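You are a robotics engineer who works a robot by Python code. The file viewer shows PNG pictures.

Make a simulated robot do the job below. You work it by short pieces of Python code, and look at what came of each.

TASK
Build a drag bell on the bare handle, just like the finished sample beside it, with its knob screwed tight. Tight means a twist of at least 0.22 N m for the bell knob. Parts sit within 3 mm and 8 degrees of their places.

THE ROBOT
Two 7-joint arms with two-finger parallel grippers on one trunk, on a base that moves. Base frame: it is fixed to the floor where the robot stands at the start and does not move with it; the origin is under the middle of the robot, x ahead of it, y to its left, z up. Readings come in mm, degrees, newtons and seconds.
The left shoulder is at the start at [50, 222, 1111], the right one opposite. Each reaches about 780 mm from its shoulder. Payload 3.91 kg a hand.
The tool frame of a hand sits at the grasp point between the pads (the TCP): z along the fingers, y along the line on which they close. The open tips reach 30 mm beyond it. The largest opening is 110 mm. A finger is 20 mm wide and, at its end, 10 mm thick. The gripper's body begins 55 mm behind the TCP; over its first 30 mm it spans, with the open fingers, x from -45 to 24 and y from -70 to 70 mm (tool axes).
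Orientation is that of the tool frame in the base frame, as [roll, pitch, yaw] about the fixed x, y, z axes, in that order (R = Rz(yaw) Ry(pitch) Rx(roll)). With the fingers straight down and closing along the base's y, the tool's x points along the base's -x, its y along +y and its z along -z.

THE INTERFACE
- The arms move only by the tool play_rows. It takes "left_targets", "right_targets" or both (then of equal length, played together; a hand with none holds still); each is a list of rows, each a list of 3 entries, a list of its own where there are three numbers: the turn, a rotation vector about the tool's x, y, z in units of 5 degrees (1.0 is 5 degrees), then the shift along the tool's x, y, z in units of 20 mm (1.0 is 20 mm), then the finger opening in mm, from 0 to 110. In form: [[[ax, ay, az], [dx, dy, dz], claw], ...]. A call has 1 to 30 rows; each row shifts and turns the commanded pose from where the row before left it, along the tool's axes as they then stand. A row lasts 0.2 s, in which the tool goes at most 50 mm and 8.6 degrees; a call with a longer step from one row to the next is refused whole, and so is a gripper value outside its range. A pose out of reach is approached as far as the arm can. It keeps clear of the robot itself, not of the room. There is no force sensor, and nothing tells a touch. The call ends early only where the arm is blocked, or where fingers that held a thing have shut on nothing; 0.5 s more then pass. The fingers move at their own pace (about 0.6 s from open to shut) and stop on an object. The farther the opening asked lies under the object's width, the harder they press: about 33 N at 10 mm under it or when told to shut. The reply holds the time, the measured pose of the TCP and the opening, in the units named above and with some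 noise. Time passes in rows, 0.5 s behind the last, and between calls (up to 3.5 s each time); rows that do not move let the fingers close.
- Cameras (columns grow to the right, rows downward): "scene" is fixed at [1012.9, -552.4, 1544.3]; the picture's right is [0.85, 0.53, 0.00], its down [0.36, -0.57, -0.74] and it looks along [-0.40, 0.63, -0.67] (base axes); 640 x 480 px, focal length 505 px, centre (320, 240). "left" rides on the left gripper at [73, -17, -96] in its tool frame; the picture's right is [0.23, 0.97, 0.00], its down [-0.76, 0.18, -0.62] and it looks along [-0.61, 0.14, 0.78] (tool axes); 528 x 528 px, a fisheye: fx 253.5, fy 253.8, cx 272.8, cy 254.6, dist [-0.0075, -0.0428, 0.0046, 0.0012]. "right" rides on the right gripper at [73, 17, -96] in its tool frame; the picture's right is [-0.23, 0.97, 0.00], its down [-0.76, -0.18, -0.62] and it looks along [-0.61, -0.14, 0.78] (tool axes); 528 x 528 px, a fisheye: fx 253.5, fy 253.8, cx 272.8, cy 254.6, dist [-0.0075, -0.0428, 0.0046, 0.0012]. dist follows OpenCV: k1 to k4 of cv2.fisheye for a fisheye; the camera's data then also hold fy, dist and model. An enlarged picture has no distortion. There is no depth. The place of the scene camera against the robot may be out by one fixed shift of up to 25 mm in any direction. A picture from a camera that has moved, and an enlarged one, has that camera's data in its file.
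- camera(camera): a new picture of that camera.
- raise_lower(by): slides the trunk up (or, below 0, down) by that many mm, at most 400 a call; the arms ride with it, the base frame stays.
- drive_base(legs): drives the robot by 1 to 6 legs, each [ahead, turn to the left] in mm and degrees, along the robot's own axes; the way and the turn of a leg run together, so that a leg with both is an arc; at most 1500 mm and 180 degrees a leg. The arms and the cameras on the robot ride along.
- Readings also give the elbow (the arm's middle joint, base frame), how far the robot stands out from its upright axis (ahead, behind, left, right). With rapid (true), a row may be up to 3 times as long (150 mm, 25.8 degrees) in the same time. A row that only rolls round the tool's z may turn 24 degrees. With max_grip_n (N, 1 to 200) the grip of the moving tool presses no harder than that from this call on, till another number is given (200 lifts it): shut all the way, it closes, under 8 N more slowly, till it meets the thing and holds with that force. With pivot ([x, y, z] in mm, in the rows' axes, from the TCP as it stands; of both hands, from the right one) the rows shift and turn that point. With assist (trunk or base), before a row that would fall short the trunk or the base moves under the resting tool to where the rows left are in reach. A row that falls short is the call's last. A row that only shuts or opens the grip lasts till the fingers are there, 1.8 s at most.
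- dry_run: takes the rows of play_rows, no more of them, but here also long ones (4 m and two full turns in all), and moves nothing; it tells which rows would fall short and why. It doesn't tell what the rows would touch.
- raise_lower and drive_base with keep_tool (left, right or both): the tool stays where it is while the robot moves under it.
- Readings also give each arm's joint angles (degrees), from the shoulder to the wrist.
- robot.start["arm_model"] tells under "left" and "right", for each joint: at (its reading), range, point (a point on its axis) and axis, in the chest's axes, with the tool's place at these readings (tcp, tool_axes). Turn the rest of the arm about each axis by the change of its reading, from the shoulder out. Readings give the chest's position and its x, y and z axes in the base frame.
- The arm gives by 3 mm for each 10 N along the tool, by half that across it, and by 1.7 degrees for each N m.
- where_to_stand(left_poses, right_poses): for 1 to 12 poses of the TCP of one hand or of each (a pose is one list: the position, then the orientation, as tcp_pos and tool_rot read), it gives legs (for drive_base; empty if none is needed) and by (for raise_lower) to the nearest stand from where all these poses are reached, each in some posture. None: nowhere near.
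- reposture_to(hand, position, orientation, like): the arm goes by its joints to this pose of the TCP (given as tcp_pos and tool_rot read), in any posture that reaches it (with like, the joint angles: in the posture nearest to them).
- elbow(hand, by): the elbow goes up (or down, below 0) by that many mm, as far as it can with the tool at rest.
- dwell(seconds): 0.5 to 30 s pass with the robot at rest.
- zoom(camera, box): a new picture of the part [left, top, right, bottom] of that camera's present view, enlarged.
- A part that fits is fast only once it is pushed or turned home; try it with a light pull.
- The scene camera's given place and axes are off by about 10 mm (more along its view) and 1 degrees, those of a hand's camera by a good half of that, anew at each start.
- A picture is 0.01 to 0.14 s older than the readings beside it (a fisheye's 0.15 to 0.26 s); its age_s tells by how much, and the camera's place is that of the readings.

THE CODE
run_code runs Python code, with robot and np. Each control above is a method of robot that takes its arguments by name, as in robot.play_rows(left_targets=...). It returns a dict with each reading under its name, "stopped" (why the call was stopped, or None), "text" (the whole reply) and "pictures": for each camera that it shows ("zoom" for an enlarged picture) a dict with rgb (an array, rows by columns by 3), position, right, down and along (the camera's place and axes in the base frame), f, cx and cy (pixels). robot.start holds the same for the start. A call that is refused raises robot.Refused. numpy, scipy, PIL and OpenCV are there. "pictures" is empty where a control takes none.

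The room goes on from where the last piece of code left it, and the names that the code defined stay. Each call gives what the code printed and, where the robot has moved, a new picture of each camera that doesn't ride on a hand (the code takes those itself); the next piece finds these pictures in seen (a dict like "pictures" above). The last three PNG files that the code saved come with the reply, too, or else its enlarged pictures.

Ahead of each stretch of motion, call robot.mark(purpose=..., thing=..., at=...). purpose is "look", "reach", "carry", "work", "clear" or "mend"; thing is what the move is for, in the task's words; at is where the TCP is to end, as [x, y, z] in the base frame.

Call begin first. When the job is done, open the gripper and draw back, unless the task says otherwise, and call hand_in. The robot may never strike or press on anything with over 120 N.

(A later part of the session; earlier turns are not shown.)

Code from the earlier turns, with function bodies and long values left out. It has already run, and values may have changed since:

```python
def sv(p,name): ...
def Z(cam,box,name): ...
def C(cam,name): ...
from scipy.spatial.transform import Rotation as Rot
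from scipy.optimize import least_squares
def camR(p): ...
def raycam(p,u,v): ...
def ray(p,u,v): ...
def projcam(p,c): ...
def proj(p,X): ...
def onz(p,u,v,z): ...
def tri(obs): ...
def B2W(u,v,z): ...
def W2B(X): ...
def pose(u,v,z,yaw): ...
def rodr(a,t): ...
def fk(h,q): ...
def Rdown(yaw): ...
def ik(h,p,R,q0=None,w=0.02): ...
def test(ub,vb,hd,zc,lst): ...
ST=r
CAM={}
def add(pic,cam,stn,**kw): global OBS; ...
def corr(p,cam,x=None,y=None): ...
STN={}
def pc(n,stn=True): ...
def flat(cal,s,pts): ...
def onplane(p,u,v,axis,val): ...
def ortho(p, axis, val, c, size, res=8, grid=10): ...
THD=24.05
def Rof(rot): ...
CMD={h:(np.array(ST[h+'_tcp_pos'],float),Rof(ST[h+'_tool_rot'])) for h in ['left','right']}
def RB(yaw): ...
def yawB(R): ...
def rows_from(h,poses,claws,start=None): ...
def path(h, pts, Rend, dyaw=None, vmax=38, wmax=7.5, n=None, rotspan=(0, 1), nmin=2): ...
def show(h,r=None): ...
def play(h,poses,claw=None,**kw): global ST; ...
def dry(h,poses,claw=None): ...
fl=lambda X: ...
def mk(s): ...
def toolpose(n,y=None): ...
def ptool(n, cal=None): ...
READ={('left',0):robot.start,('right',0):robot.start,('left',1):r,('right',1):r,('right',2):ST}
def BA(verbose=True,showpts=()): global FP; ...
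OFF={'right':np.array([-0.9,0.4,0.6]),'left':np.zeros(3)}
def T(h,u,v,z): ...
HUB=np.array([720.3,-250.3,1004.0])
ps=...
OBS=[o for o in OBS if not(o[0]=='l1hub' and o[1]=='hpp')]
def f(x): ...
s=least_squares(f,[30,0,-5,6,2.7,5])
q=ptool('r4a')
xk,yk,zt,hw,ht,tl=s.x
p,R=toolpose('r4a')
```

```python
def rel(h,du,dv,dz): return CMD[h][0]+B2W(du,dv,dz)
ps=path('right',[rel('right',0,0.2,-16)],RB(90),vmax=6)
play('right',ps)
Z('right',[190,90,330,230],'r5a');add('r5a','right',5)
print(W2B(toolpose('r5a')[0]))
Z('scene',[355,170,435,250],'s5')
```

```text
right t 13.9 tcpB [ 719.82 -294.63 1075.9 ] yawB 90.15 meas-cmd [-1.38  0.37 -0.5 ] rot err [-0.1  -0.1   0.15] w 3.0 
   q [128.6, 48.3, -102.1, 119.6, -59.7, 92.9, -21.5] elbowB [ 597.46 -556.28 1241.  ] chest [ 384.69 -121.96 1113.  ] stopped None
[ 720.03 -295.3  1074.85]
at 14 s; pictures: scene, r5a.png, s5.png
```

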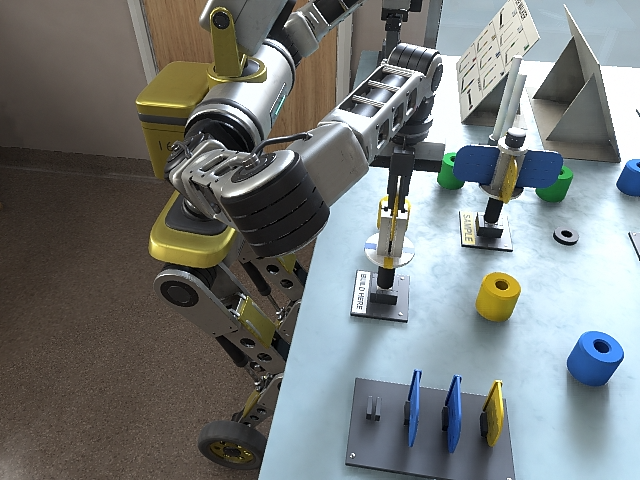

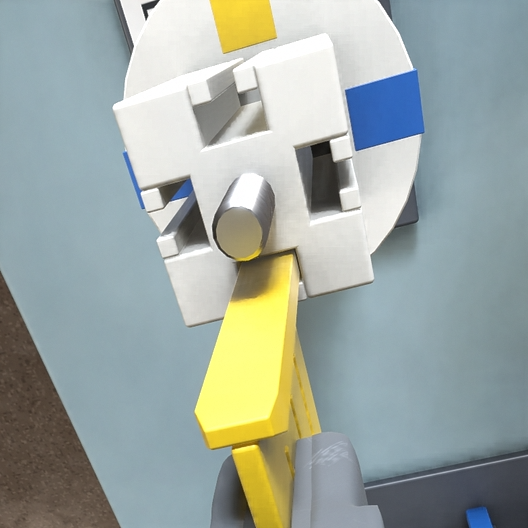

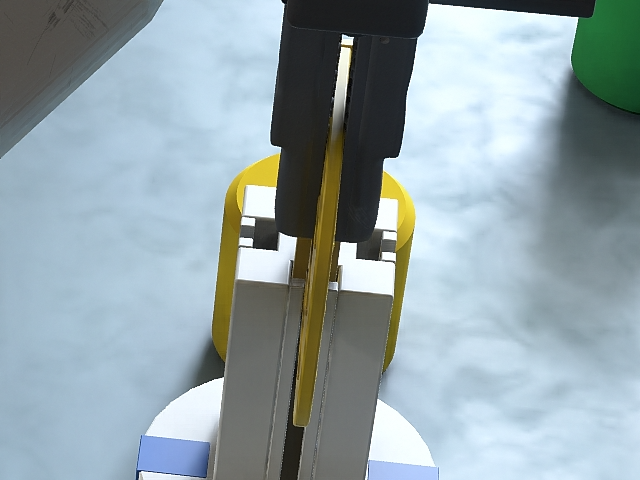

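```python
ps=path('right',[rel('right',0,0,-80)],RB(90),vmax=14)
play('right',ps)
Z('right',[180,90,330,240],'r6a');add('r6a','right',6)
print(W2B(toolpose('r6a')[0]))
Z('scene',[345,190,445,290],'s6')
```

```text
right t 15.8 tcpB [ 720.46 -294.91  997.4 ] yawB 90.15 meas-cmd [-0.74  0.09  1.  ] rot err [ 0.   -0.2   0.15] w 3.0 
   q [121.3, 49.7, -108.3, 126.0, -70.4, 83.6, -18.8] elbowB [ 610.71 -560.22 1214.6 ] chest [ 384.45 -120.54 1110.2 ] stopped None
[ 720.65 -295.84  996.36]
at 16 s; pictures: scene, r6a.png, s6.png
```

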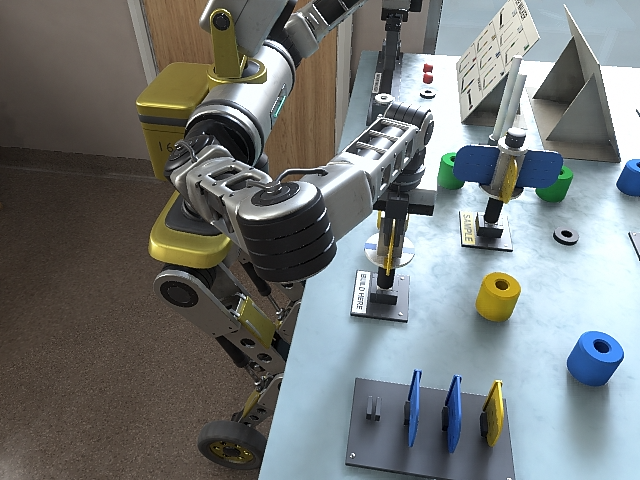

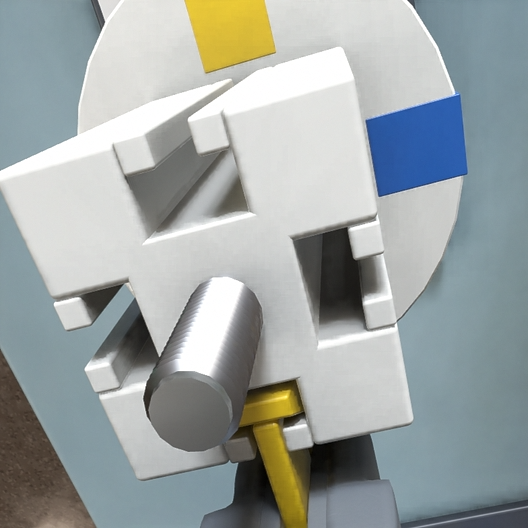

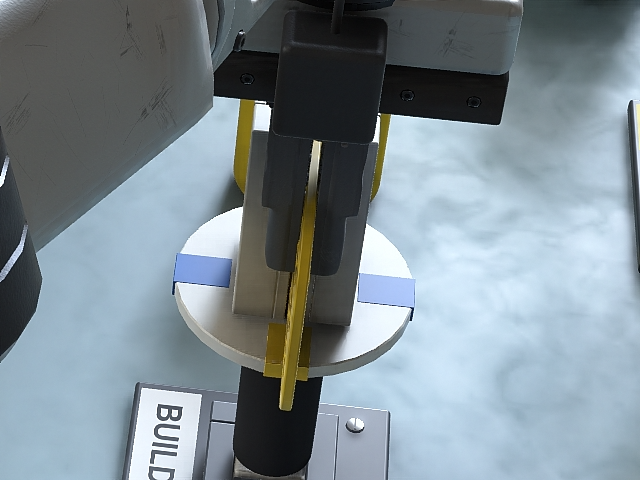

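```python
READ[('right',6)]=ST
OFF['right']=np.array([-1.1,0.4,0.4])
robot.mark(purpose='clear',thing='first yellow fin',at=fl(B2W(720.3,-305,1042)))
play('right',[CMD['right']],34)
robot.mark(purpose='reach',thing='first blue fin',at=fl(B2W(780.7,-504.7,871)))
ps=path('right',[T('right',720.2,-305,1042),T('right',745,-420,1035),T('right',780.7,-504.7,930),T('right',780.7,-504.7,871)],RB(90),vmax=32)
play('right',ps,34)
READ[('right',7)]=ST
C('right','r7');add('r7','right',7)
Z('right',[190,110,330,250],'r7a');add('r7a','right',7)
```

```text
right t 16.4 tcpB [ 720.65 -295.22  997.4 ] yawB 90.15 meas-cmd [-0.55 -0.22  1.  ] rot err [ 0.   -0.2   0.15] w 34.0 
   q [121.2, 49.7, -108.3, 125.9, -70.4, 83.7, -18.8] elbowB [ 610.71 -560.22 1214.6 ] chest [ 384.45 -120.54 1110.2 ] stopped None
right t 20.7 tcpB [ 780.66 -505.75  872.3 ] yawB 90.15 meas-cmd [-1.14 -0.65  1.7 ] rot err [ 0.   -0.2   0.15] w 34.0 
   q [108.1, 73.7, -120.8, 105.5, -88.8, 75.7, -60.4] elbowB [ 530.47 -629.1  1133.4 ] chest [ 383.84 -121.91 1110.1 ] stopped None
at 21 s; pictures: scene, r7.png, r7a.png
```

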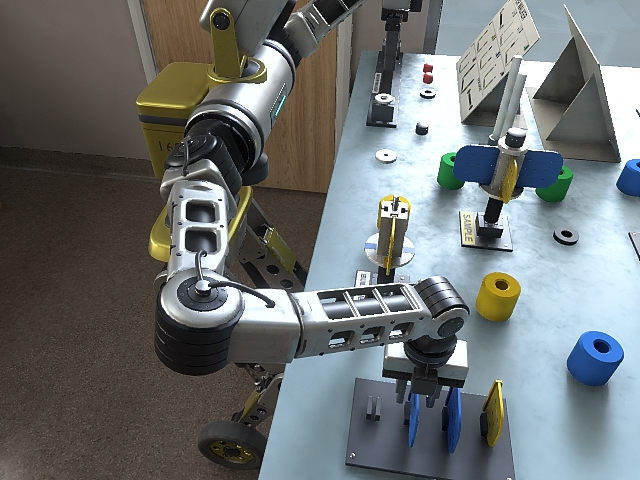

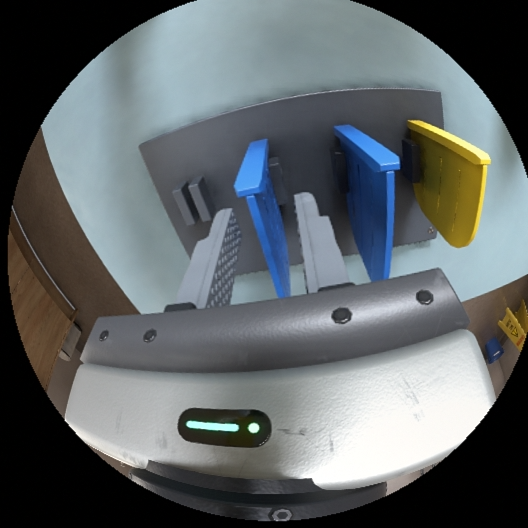

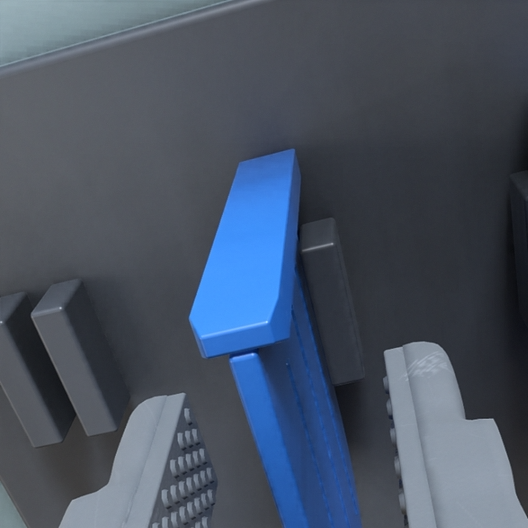

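```python
play('right',[CMD['right']],0)
HUB=np.array([720.3,-249.9,1004.0])
robot.mark(purpose='carry',thing='first blue fin into its slot on the handle',at=fl(B2W(HUB[0]-45.5,HUB[1],997)))
p1=rel('right',0,0,45)
OFF['right']=np.array([-1.0,0.5,-0.8])
ps=path('right',[p1,T('right',745,-460,1045),T('right',678,-345,1108),T('right',HUB[0]-45.5,HUB[1],1093)],RB(0),rotspan=(0.15,0.9))
play('right',ps)
READ[('right',8)]=ST
C('right','r8')
Z('right',[190,75,330,215],'r8a');add('r8a','right',8)
Z('scene',[345,160,425,240],'s8');add('s8','scene',0)
```

```text
right t 21.2 tcpB [ 780.61 -505.62  872.2 ] yawB 90.15 meas-cmd [-1.19 -0.52  1.6 ] rot err [-0.1  -0.2   0.15] w 3.3 
   q [108.0, 73.7, -120.8, 105.5, -88.8, 75.7, -60.4] elbowB [ 530.47 -629.1  1133.4 ] chest [ 383.75 -121.87 1110.1 ] stopped None
right t 26.0 tcpB [ 674.24 -249.54 1093.6 ] yawB -0.35 meas-cmd [-1.56  0.86 -0.2 ] rot err [-0.   -0.   -0.35] w 3.2 
   q [139.1, 40.7, -104.9, 123.6, -49.6, 86.6, 76.3] elbowB [ 587.49 -523.9  1288.7 ] chest [ 383.75 -121.87 1110.6 ] stopped None
at 26 s; pictures: scene, r8.png, r8a.png, s8.png
```

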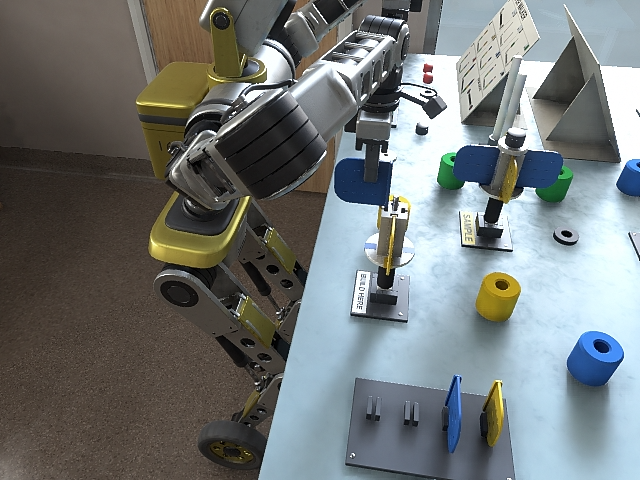

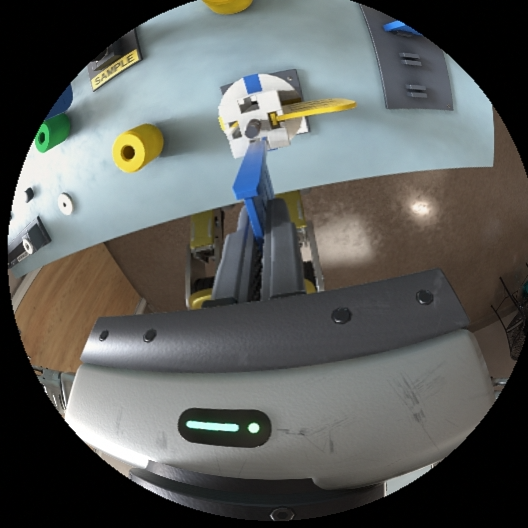

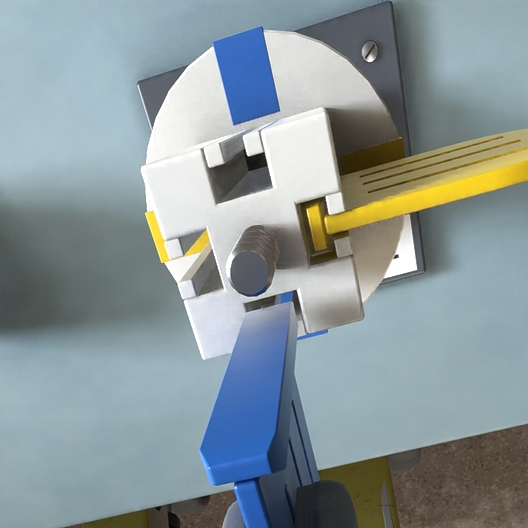

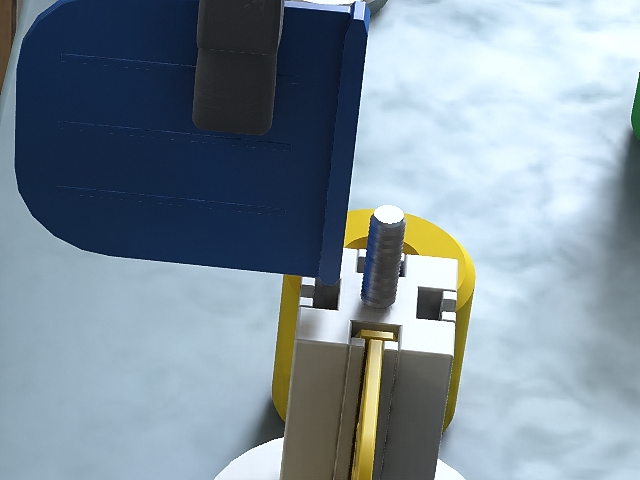

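```python
def keyoff(n,corners,key,yaw,gap=9):
    q=pc(n,False)
    # height of the hub top from its known size
    zs=np.arange(995,1013,0.1)
    def side(z):
        c=np.array([W2B(onz(q,*uv,z)) for uv in corners]);return np.linalg.norm(c-np.roll(c,1,0),axis=1).mean(),c
    z=zs[np.argmin([abs(side(z)[0]-SIDE) for z in zs])]
    s,cc=side(1004.)
    kk=np.array([W2B(onz(q,*uv,1004+gap)) for uv in key]);d=np.array([np.cos(np.radians(yaw)),np.sin(np.radians(yaw)),0])
    kc=kk.mean(0)-2.5*d;tgt=cc.mean(0)-14.3*d
    print('side',round(s,2),'z by size',round(z,1),'hub',cc.mean(0),'key width',np.linalg.norm(kk[0]-kk[1]).round(2),'needed shift',(tgt-kc)[:2])
    return (tgt-kc)[:2]
SIDE=43.2
keyoff('r4a',[(148,213),(350,162),(394,380),(215,424)],[(264,378),(316,365)],90)
dd=keyoff('r8a',[(140,167),(326,121),(363,320),(202,360)],[(247,313),(292,302)],0,10)
ortho(pc('s8'),1,HUB[1]-6,(705,1020),(50,50),12,5).save('o1.png')
ortho(pc('r8a'),2,1004,(720,-252),(60,60),12,5).save('o2.png')
```

```text
side 42.49 z by size 1000.9 hub [ 719.49 -249.08 1004.  ] key width 11.74 needed shift [-0.09  0.22]
side 42.87 z by size 1002.6 hub [ 718.99 -249.72 1004.  ] key width 11.15 needed shift [-0.79  0.34]
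at 26 s; pictures: o1.png, o2.png
```

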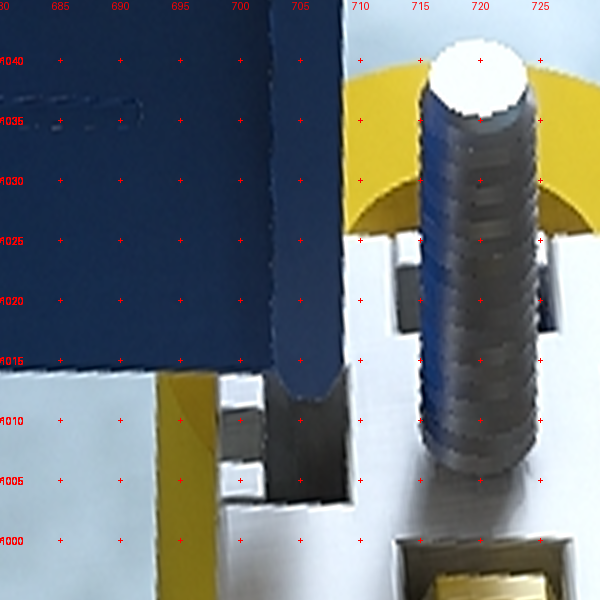

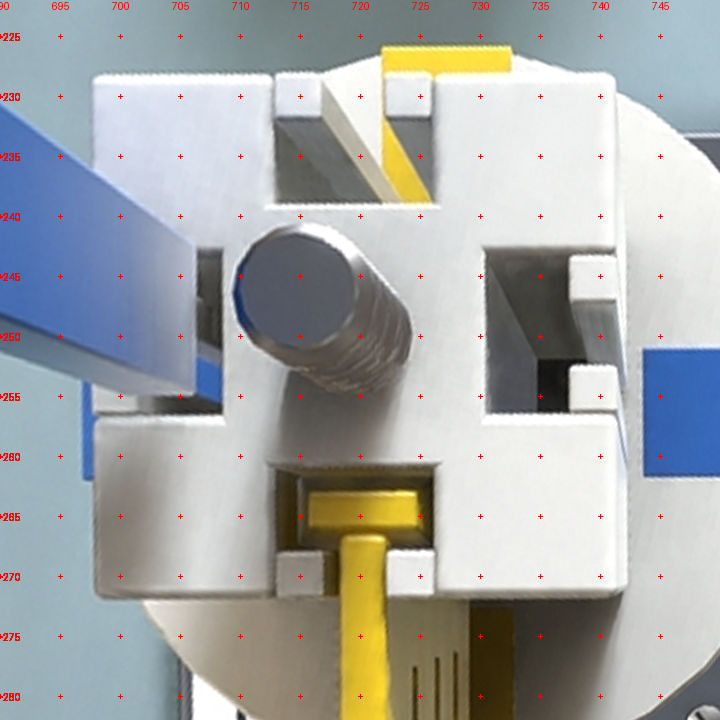

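```python
def slide(h,du,dv,depth,yaw):
    p0=CMD[h][0];zs=[2,6,11,18,28,41,54,67,79,88,depth-3,depth]
    return [(p0+B2W(du,dv,-z),RB(yaw)) for z in zs]
play('right',slide('right',-0.2,0.2,96.8,0.3))
Z('right',[170,90,330,250],'r9a');add('r9a','right',9)
print(W2B(toolpose('r9a')[0]))
Z('scene',[320,180,440,290],'s9')
```

```text
right t 28.6 tcpB [ 674.79 -250.    997.8 ] yawB 0.25 meas-cmd [-0.81  0.2   0.8 ] rot err [ 0.    0.   -0.05] w 3.2 
   q [130.2, 40.0, -113.5, 132.9, -64.6, 73.7, 82.0] elbowB [ 616.89 -524.54 1260.8 ] chest [ 385.41 -121.08 1111.9 ] stopped None
[ 673.03 -250.03  996.27]
at 29 s; pictures: scene, r9a.png, s9.png
```

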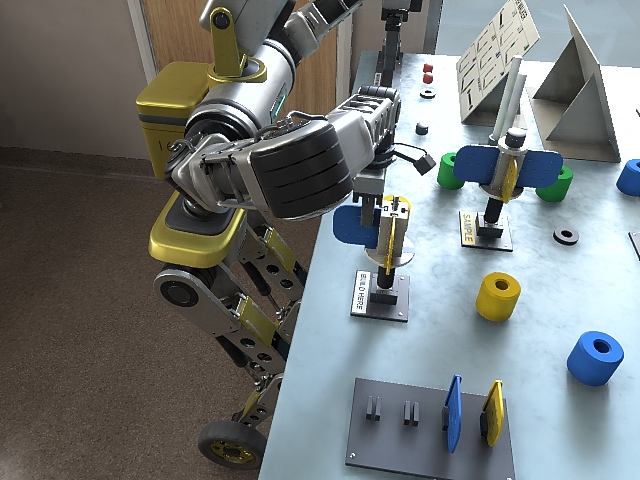

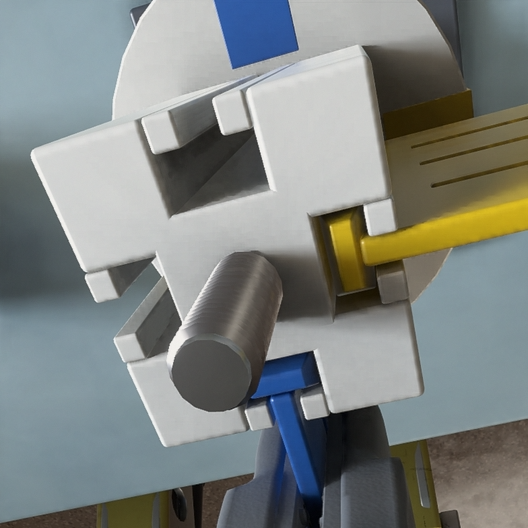

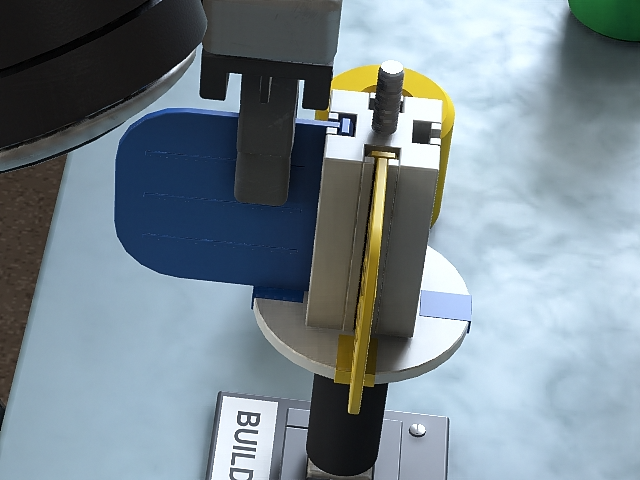

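```python
robot.mark(purpose='clear',thing='first blue fin',at=fl(B2W(674.8,-250,1047)))
play('right',[CMD['right']],34)
p1=rel('right',0,0,50)
OFF['right']=np.array([-1.1,0.0,0.9])
robot.mark(purpose='reach',thing='second blue fin',at=fl(B2W(840.7,-504.7,871)))
ps=path('right',[p1,T('right',700,-350,1060),T('right',790,-460,1015),T('right',840.7,-504.7,930),T('right',840.7,-504.7,871)],RB(90),vmax=34,rotspan=(0.1,0.8))
play('right',ps,34)
READ[('right',10)]=ST
C('right','r10');add('r10','right',10)
Z('right',[190,110,330,250],'r10a');add('r10a','right',10)
```

```text
right t 29.2 tcpB [ 674.18 -250.39  996.4 ] yawB 0.25 meas-cmd [-1.42 -0.19 -0.6 ] rot err [-0.1  -0.   -0.05] w 34.1 
   q [130.1, 39.9, -113.6, 133.0, -64.8, 73.5, 82.2] elbowB [ 618.85 -525.52 1258.2 ] chest [ 385.68 -120.98 1111.8 ] stopped None
right t 34.8 tcpB [ 840.59 -505.44  871.4 ] yawB 89.55 meas-cmd [-1.21 -0.74  1.3 ] rot err [-0.2  -0.1  -0.45] w 34.1 
   q [103.7, 62.7, -118.4, 90.4, -83.7, 73.9, -65.0] elbowB [ 580.65 -601.56 1138.7 ] chest [ 385.77 -121.02 1111.8 ] stopped None
at 35 s; pictures: scene, r10.png, r10a.png
```

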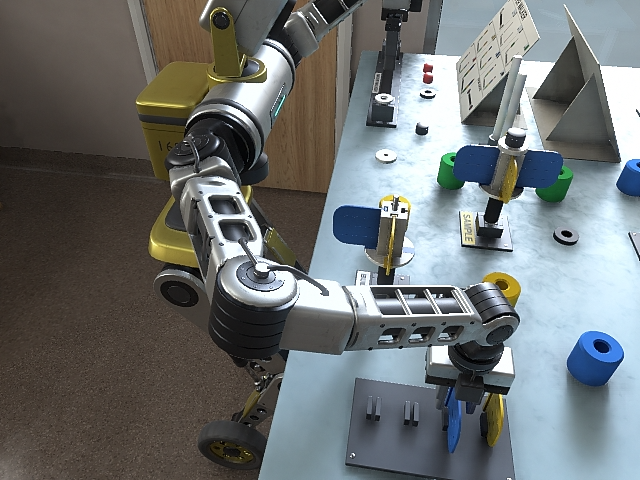

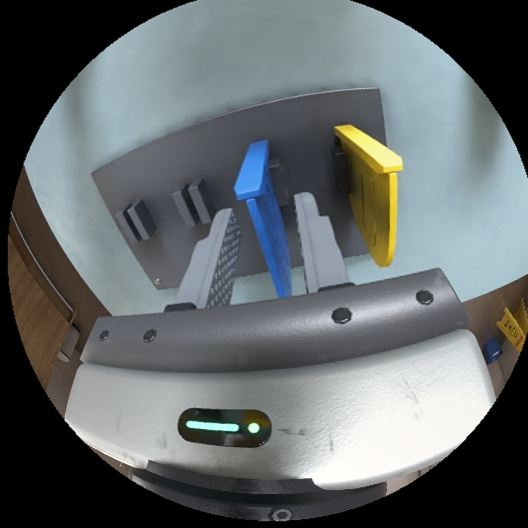

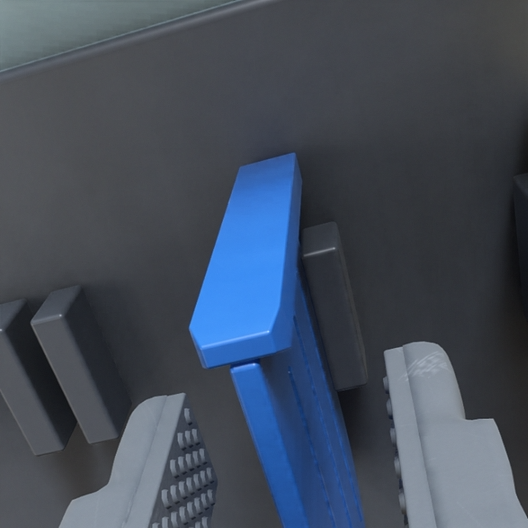

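```python
play('right',[CMD['right']],0)
HUB=np.array([720.0,-249.9,1004.0])
robot.mark(purpose='carry',thing='second blue fin into its slot on the handle',at=fl(B2W(HUB[0]+45,HUB[1],997)))
p1=rel('right',0,0,45)
OFF['right']=np.array([-1.2,0.5,-0.5])
ps=path('right',[p1,T('right',825,-460,1045),T('right',772,-345,1108),T('right',HUB[0]+45.0,HUB[1],1093)],RB(180),dyaw=90,rotspan=(0.25,0.95))
play('right',ps)
READ[('right',11)]=ST
C('right','r11')
Z('right',[190,75,330,215],'r11a');add('r11a','right',11)
Z('scene',[370,160,450,240],'s11');add('s11','scene',0)
ortho(pc('s11'),1,HUB[1]-6,(735,1020),(50,50),12,5).save('o1.png')
```

```text
right t 35.4 tcpB [ 840.59 -505.44  871.5 ] yawB 89.95 meas-cmd [-1.21 -0.74  1.4 ] rot err [-0.1   0.1  -0.05] w 3.3 
   q [103.7, 62.7, -118.3, 90.3, -83.7, 73.9, -65.4] elbowB [ 580.65 -601.56 1138.7 ] chest [ 385.68 -120.98 1111.8 ] stopped None
right t 40.4 tcpB [ 766.46 -250.72 1093.7 ] yawB 179.75 meas-cmd [ 0.26 -0.32  0.2 ] rot err [-0.   -0.1  -0.25] w 2.8 
   q [121.7, 36.8, -95.0, 105.3, -61.9, 96.9, -111.4] elbowB [ 644.07 -508.53 1239.  ] chest [ 385.06 -121.14 1109.4 ] stopped None
at 40 s; pictures: scene, r11a.png, s11.png, o1.png
```

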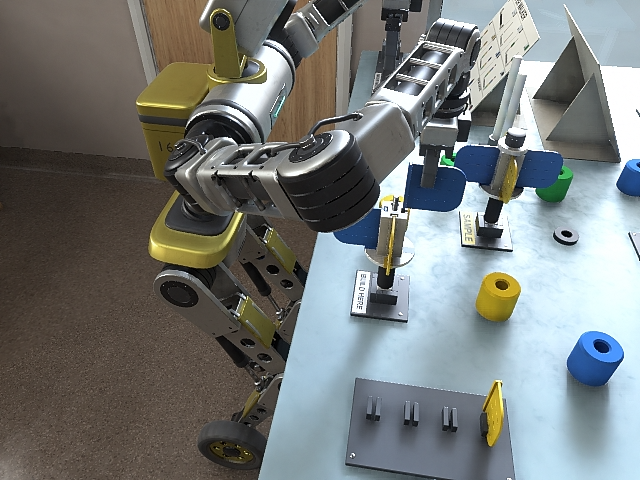

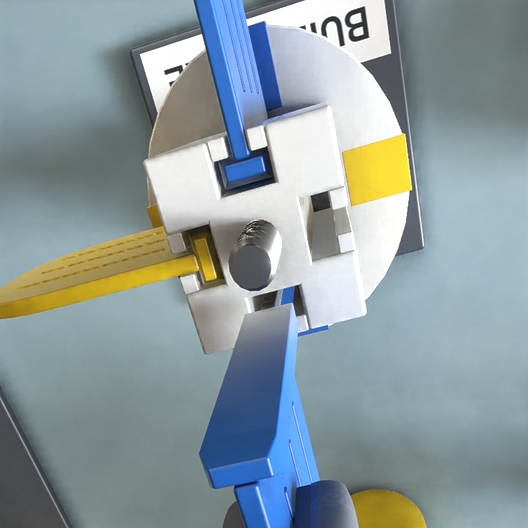

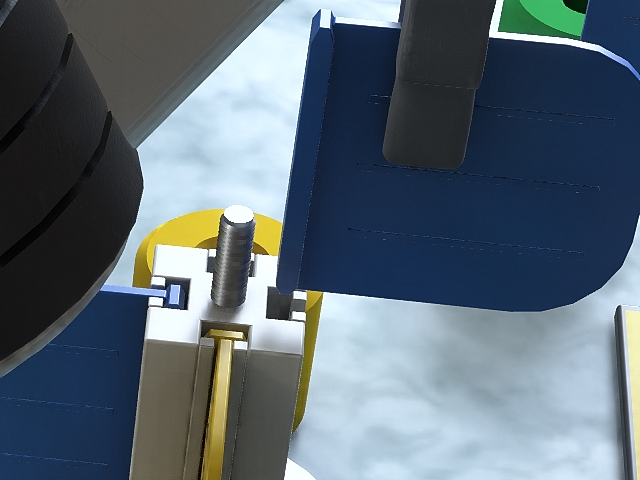

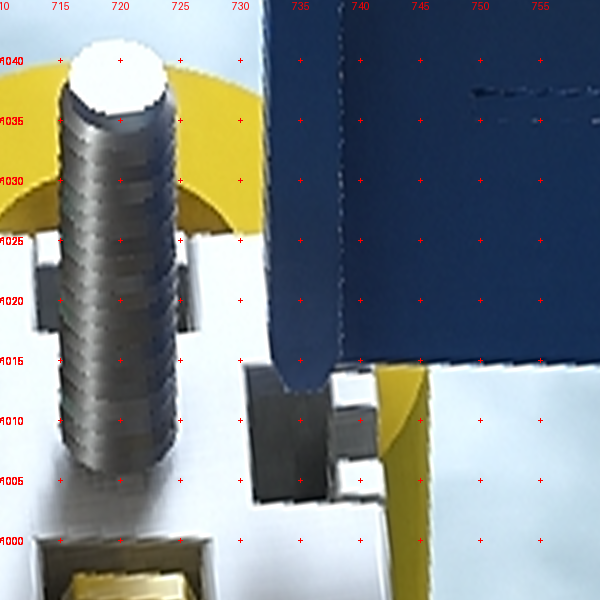

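```python
dd=keyoff('r11a',[(143,161),(331,115),(367,315),(206,354)],[(247,315),(293,303)],180,10.5)
assert abs(dd[0]+1)<1 and abs(dd[1])<1.5
play('right',slide('right',-0.9,dd[1],97.3,180.15))
Z('right',[170,90,330,250],'r12a');add('r12a','right',12)
print(W2B(toolpose('r12a')[0]))
Z('scene',[340,180,470,290],'s12')
```

```text
side 42.74 z by size 1002.0 hub [ 721.23 -248.1  1004.  ] key width 11.43 needed shift [-0.39  0.84]
right t 43.0 tcpB [ 764.5  -249.96  996.7 ] yawB 179.75 meas-cmd [-0.8 -0.4  0.5] rot err [-0.1 -0.1 -0.4] w 2.8 
   q [113.4, 38.6, -102.3, 113.9, -72.4, 85.3, -107.9] elbowB [ 657.69 -517.01 1202.7 ] chest [ 385.6  -121.16 1111.5 ] stopped None
[ 764.95 -249.92  996.96]
at 43 s; pictures: scene, r12a.png, s12.png
```

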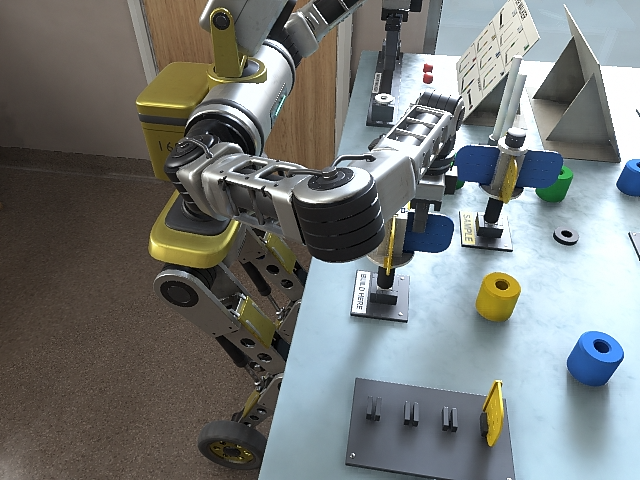

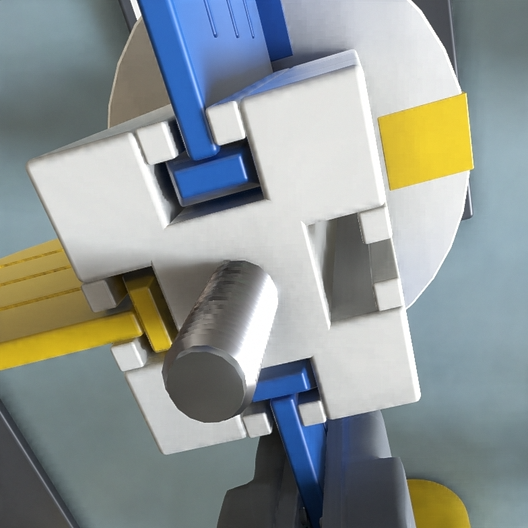

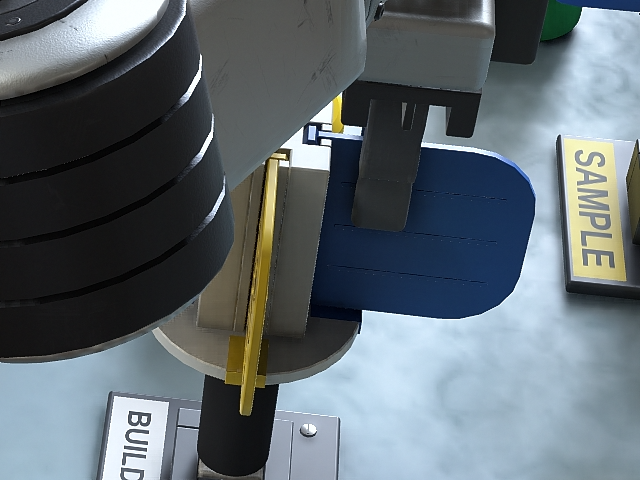

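```python
seq=[(T('right',765,-250,1047),RB(180)),(T('right',900.5,-504.7,930),RB(90)),(T('right',900.5,-504.7,871),RB(90)),(T('right',860,-440,1050),RB(45)),(T('right',790,-280,1125),RB(-45)),(T('right',720,-205,1093),RB(-90)),(T('right',720,-205,1040),RB(-90)),(T('right',720,-205,995),RB(-90))]
dry('right',seq)
dry('right',seq+[(seq[-1][0],RB(-90-a)) for a in (3,6,9,12,16,20)])
ch=W2B(ST['chest position'])
for z in (1093,995):
    for q0 in ([130,35,-105,120,-55,85,160],[100,25,-75,120,-70,100,160]):
        Rb=Rot.from_euler('z',23.35-THD,degrees=True).as_matrix()
        print(ik('right',Rb.T@(np.array([720,-205,z])-ch),Rb.T@Rdown(-90),np.array(q0,float),w=0))
```

```text
8 every row is in reach
14 every row is in reach
(array([ 135.65,   29.53, -106.59,  111.62,  -50.76,   84.22,  163.4 ]), np.float64(3.4787096155002276e-13))
(array([128.95,  30.85, -98.99, 111.62, -54.94,  89.09, 167.09]), np.float64(2.6695659536675895e-13))
(array([ 131.02,   26.85, -118.19,  120.02,  -60.28,   67.96,  167.37]), np.float64(2.578747887443238e-13))
(array([ 120.84,   30.61, -107.34,  120.02,  -67.12,   76.9 ,  172.  ]), np.float64(2.9035719765170647e-13))
at 43 s; pictures: scene
```

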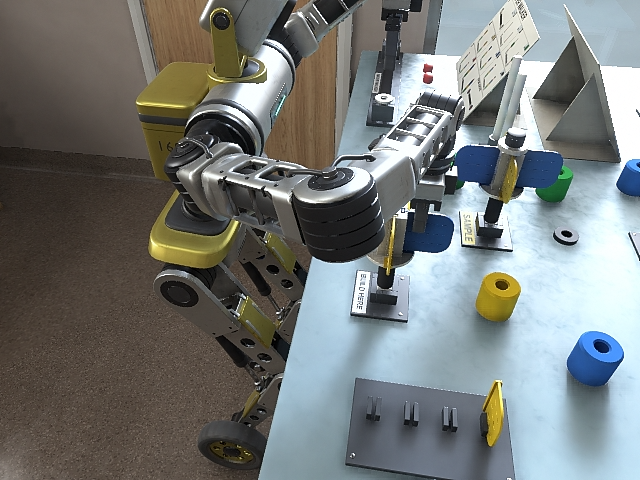

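```python
robot.mark(purpose='clear',thing='second blue fin',at=fl(B2W(765,-250,1047)))
play('right',[CMD['right']],34)
p1=rel('right',3,0,48)
OFF['right']=np.array([-1.1,0.0,0.9])
robot.mark(purpose='reach',thing='second yellow fin',at=fl(B2W(900.7,-504.7,871)))
ps=path('right',[p1,T('right',805,-345,1050),T('right',870,-460,1000),T('right',900.7,-504.7,930),T('right',900.7,-504.7,871)],RB(90),vmax=34,dyaw=-90,rotspan=(0.1,0.82))
play('right',ps,34)
C('right','r13');add('r13','right',13)
Z('right',[190,110,330,250],'r13a');add('r13a','right',13)
```

```text
right t 43.6 tcpB [ 764.41 -249.92  996.7 ] yawB 179.75 meas-cmd [-0.89 -0.36  0.5 ] rot err [-0.1 -0.1 -0.4] w 33.9 
   q [113.4, 38.6, -102.3, 113.9, -72.4, 85.3, -107.9] elbowB [ 657.69 -517.01 1202.7 ] chest [ 385.5  -121.12 1111.5 ] stopped None
right t 48.5 tcpB [ 901.44 -505.99  872.7 ] yawB 89.85 meas-cmd [-0.36 -1.29  2.6 ] rot err [-0.1   0.   -0.15] w 33.9 
   q [98.8, 51.4, -114.8, 71.5, -78.9, 74.9, -73.1] elbowB [ 625.12 -568.4  1134.2 ] chest [ 385.6  -121.16 1111.4 ] stopped None
at 49 s; pictures: scene, r13.png, r13a.png
```

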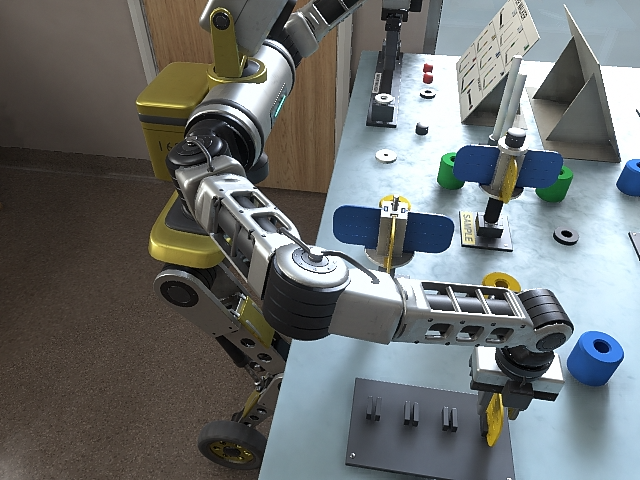

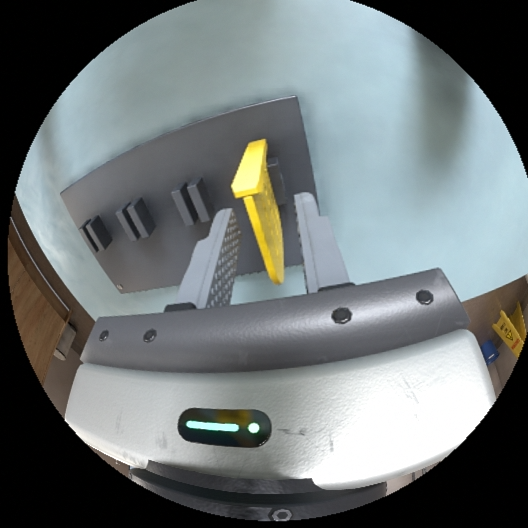

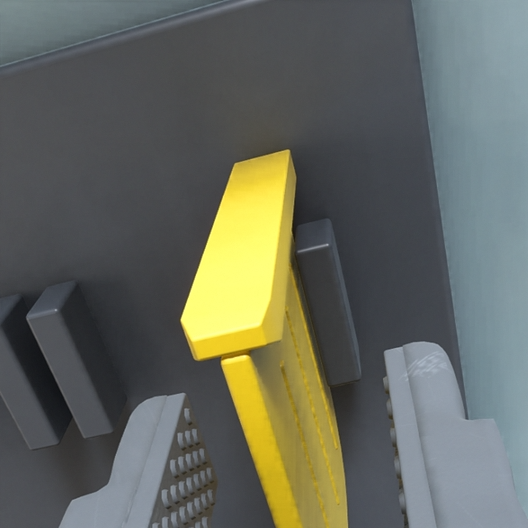

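```python
def trap(N,i0,i1,ramp=3):
    w=np.zeros(N);n=i1-i0;k=np.arange(n);w[i0:i1]=np.minimum(1,np.minimum(k+1,n-k)/(ramp+1));return np.cumsum(w)/w.sum()
play('right',[CMD['right']],0)
robot.mark(purpose='carry',thing='second yellow fin into its slot on the handle',at=fl(B2W(HUB[0],HUB[1]+45.5,997)))
p1=rel('right',0,0,45)
OFF['right']=np.array([-0.9,0.3,0])
ps=path('right',[p1,T('right',880,-450,1050),T('right',812,-312,1112),T('right',757,-212,1108),T('right',HUB[0],HUB[1]+45.5,1093.5)],RB(-90),dyaw=-180,n=30)
e=trap(30,5,29,2);print(np.diff(e).max()*180,[round(p[0][2]) for p in ps[:8]])
ps=[(p,RB(90-180*a)) for (p,_),a in zip(ps,e)]
play('right',ps)
READ[('right',14)]=ST
C('right','r14')
Z('right',[190,75,330,215],'r14a');add('r14a','right',14)
Z('scene',[360,150,440,230],'s14');add('s14','scene',0)
```

```text
right t 49.1 tcpB [ 901.27 -506.14  872.5 ] yawB 89.85 meas-cmd [-0.53 -1.44  2.4 ] rot err [-0.1   0.   -0.15] w 3.2 
   q [98.8, 51.5, -114.8, 71.6, -78.9, 74.8, -73.1] elbowB [ 625.12 -568.4  1134.2 ] chest [ 385.5  -121.12 1111.4 ] stopped None
8.181818181818194 [872, 876, 884, 895, 908, 925, 945, 968]
right t 55.3 tcpB [ 720.38 -204.54 1094.1 ] yawB -89.95 meas-cmd [-0.52  0.16  0.6 ] rot err [-0.2  -0.    0.05] w 3.2 
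   q [149.2, 23.7, -122.3, 111.4, -40.1, 74.5, 153.7] elbowB [ 584.57 -451.2  1346.2 ] chest [ 385.5  -121.12 1111.9 ] stopped None
at 55 s; pictures: scene, r14.png, r14a.png, s14.png
```

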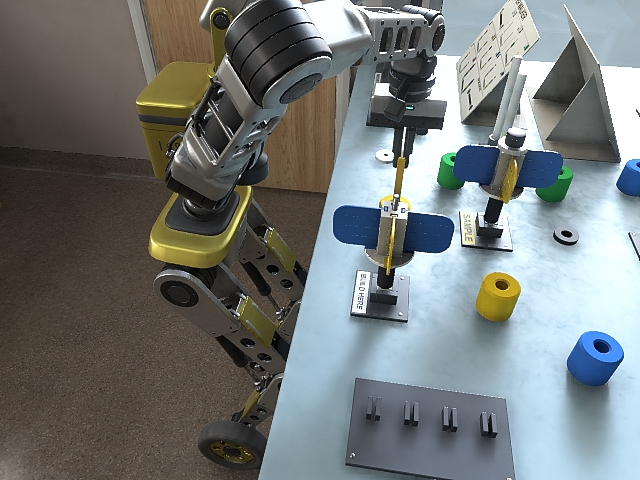

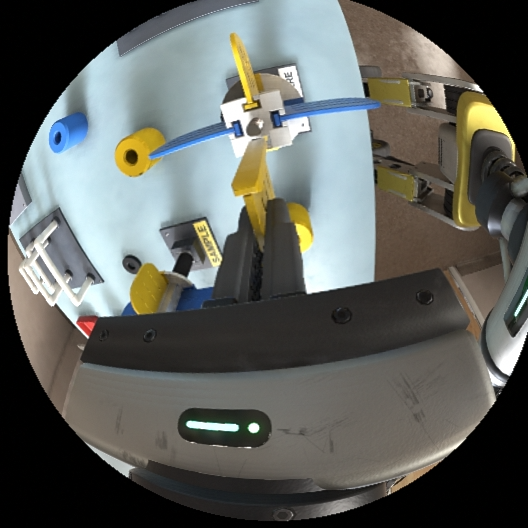

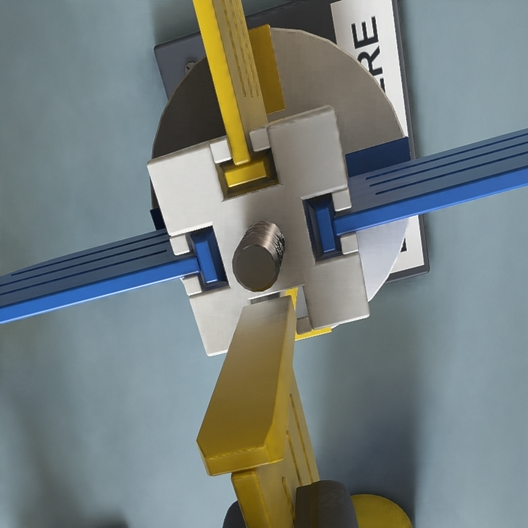

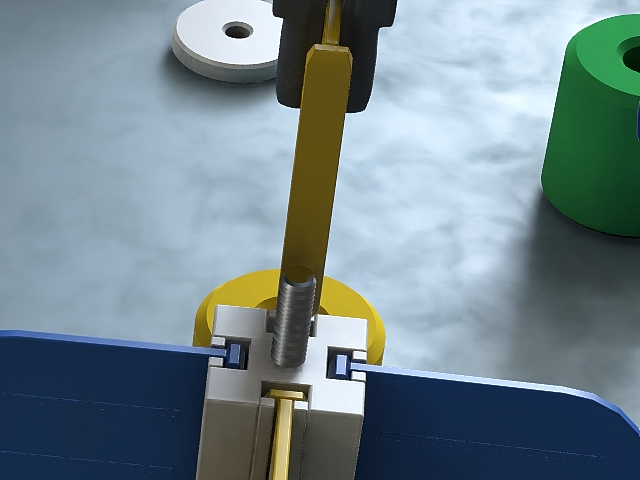

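```python
dd=keyoff('r14a',[(147,163),(334,118),(370,317),(208,356)],[(244,306),(290,295)],-90,10.5)
ortho(pc('s14'),1,HUB[1]+11.3,(720,1050),(50,110),8,5).save('o1.png')
```

```text
side 42.77 z by size 1002.1 hub [ 718.74 -248.37 1004.  ] key width 11.29 needed shift [-1.55  2.14]
at 55 s; pictures: o1.png
```

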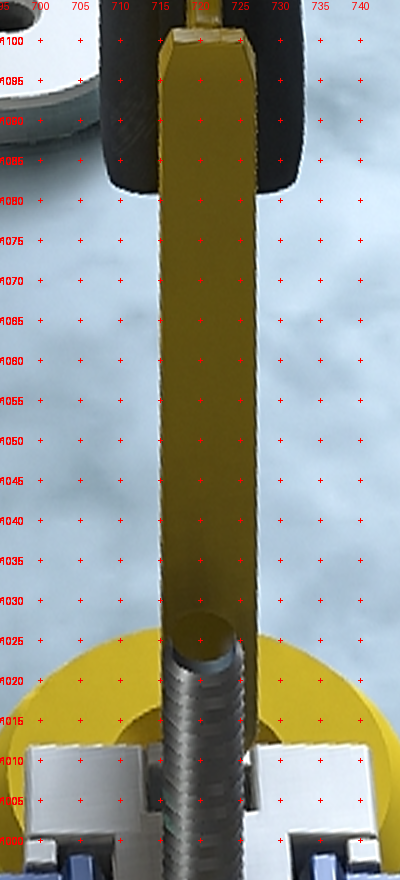

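```python
play('right',slide('right',-1.25,1.4,97.3,-90))
Z('right',[170,90,330,250],'r15a');add('r15a','right',15)
print(W2B(toolpose('r15a')[0]))
C('left','l2');add('l2','left',2);READ[('left',2)]=ST
Z('left',[50,90,170,200],'l2hub');add('l2hub','left',2)
```

```text
right t 58.0 tcpB [ 721.53 -189.94 1048.4 ] yawB -90.15 meas-cmd [ 1.88 13.36 52.2 ] rot err [-0.5  -1.5  -0.14] w 3.4 
   q [145.8, 19.9, -124.2, 115.1, -44.5, 66.1, 158.2] elbowB [ 601.3 -432.6 1340.9] chest [ 385.4  -120.86 1111.7 ] stopped stopped in row 10 (right hand): the arm was blocked; the commanded pose is now the measured one
clock: 58.0
left_tcp_pos: [605.9, 320.3, 1173.1]
left_tool_rot: [-179.9, -0.1, -156.7]
left_width: 110.1
left_joint angles: [120.2, 45.4, -71.2, 113.3, -51.0, 115.2, -99.2]
left_elbow: [453.5, 529.1, 1228.1]
right_tcp_pos: [736.3, 120.6, 1048.4]
right_tool_rot: [-178.5, -0.5, -66.1]
right_width: 3.4
right_joint angles: [145.8, 19.9, -124.2, 115.1, -44.5, 66.1, 158.2]
right_elbow: [725.4, -150.0, 1340.9]
right joints allow a turn about the tool's z of: [40.0, -350.0]
trunk travel left (down, up): [-354.0, 128.0]
robot x, y, heading: [394.7, 42.9, 23.4]
stands out: [392.0, 293.0, 488.0, 374.0]
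chest position: [401.2, 46.7, 1111.7]
chest axes: [[0.9182, 0.3962, 0.0002], [-0.3962, 0.9182, -0.0006], [-0.0004, 0.0005, 1.0]]
stopped in row 10 (right hand): the arm was blocked; the commanded pose is now the measured one
[ 721.3  -189.06 1048.01]
at 58 s; pictures: scene, r15a.png, l2.png, l2hub.png
```

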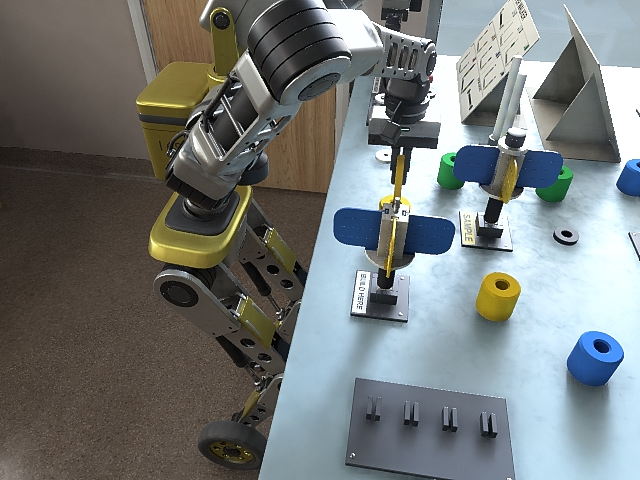

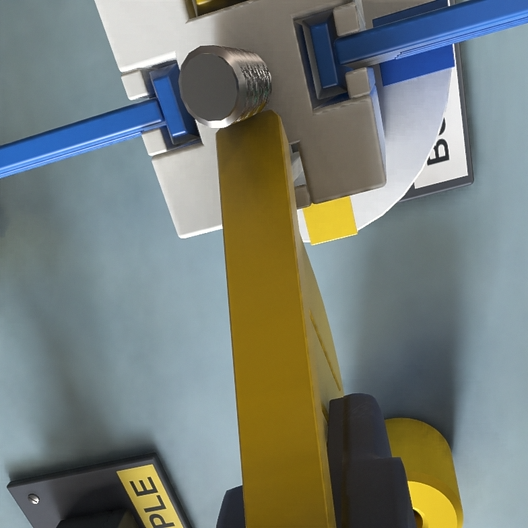

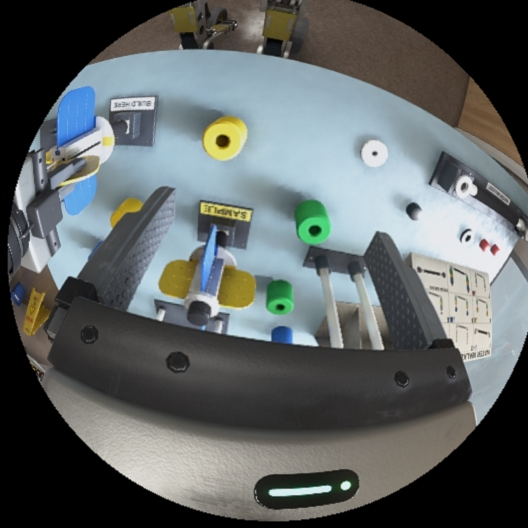

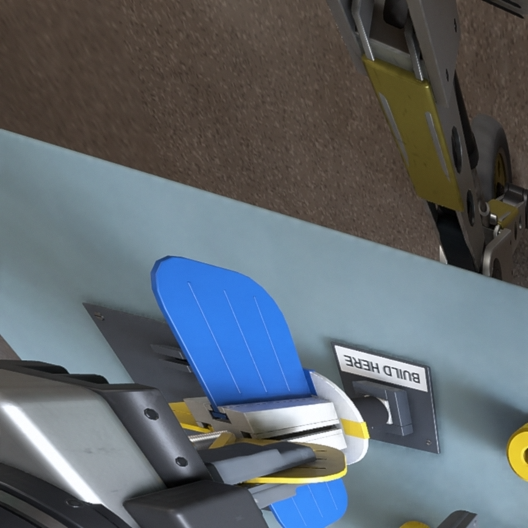

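```python
CMD['right']=(np.array(ST['right_tcp_pos'],float),Rof(ST['right_tool_rot']))
READ[('right',15)]=ST
C('right','r15');add('r15','right',15)
Z('scene',[345,130,455,240],'s15');add('s15','scene',0)
Z('right',[140,50,400,330],'r15b');add('r15b','right',15)
```

```text
at 58 s; pictures: r15.png, s15.png, r15b.png
```

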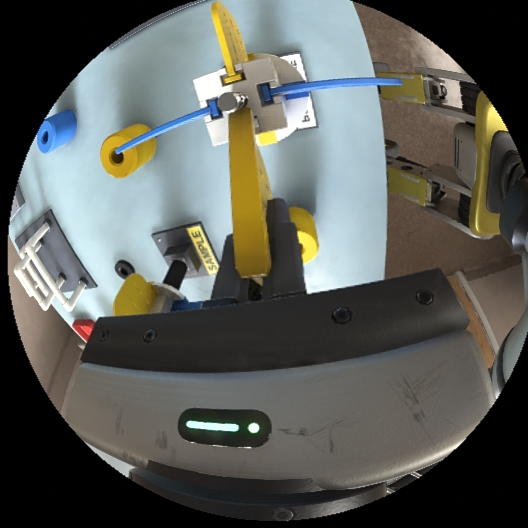

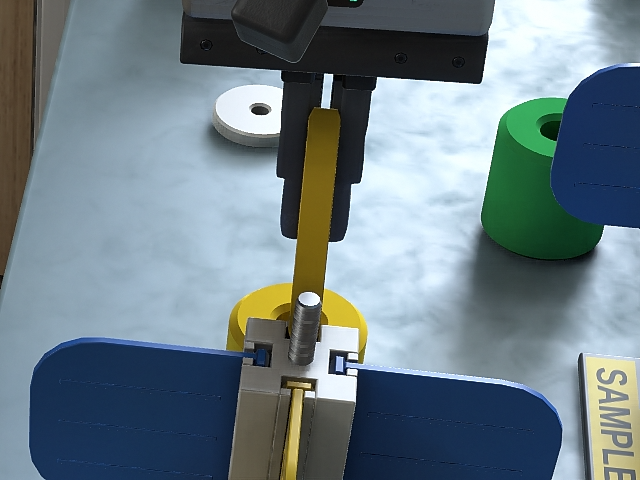

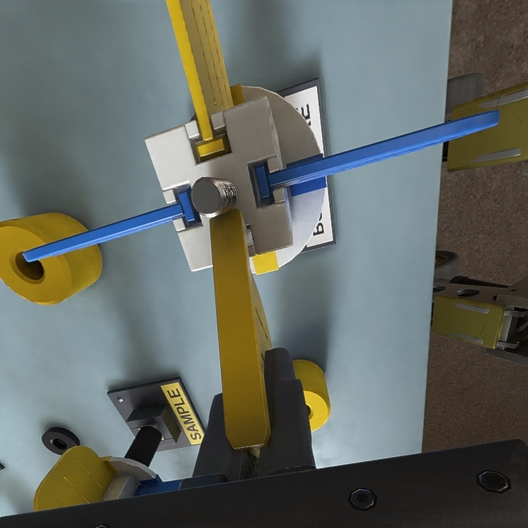

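```python
print('stud now',W2B(onz(pc('s15'),309,299,1034)),'before',W2B(onz(pc('s11'),238,215,1034)),W2B(onz(pc('h1'),328,64,1034)))
print([W2B(onz(pc('s15'),*uv,1004)) for uv in [(242,390),(356,402),(360,329),(249,319)]])
print([W2B(onz(pc('h1'),*uv,1004)) for uv in [(237,190),(394,205),(398,109),(246,95)]])
Z('right',[205,215,305,315],'r15c');add('r15c','right',15)
Z('right',[190,55,295,160],'r15d');add('r15d','right',15)
Z('scene',[330,250,437,330],'bp15');add('bp15','scene',0)
```

```text
stud now [ 722.11 -257.38 1034.  ] before [ 719.88 -250.46 1034.  ] [ 719.85 -250.01 1034.  ]
[array([ 700.98, -278.76, 1004.  ]), array([ 744.02, -278.71, 1004.  ]), array([ 744.09, -234.24, 1004.  ]), array([ 700.63, -235.09, 1004.  ])]
[array([ 698.91, -272.05, 1004.  ]), array([ 742.26, -271.38, 1004.  ]), array([ 741.91, -228.42, 1004.  ]), array([ 698.38, -229.09, 1004.  ])]
at 58 s; pictures: r15c.png, r15d.png, bp15.png
```

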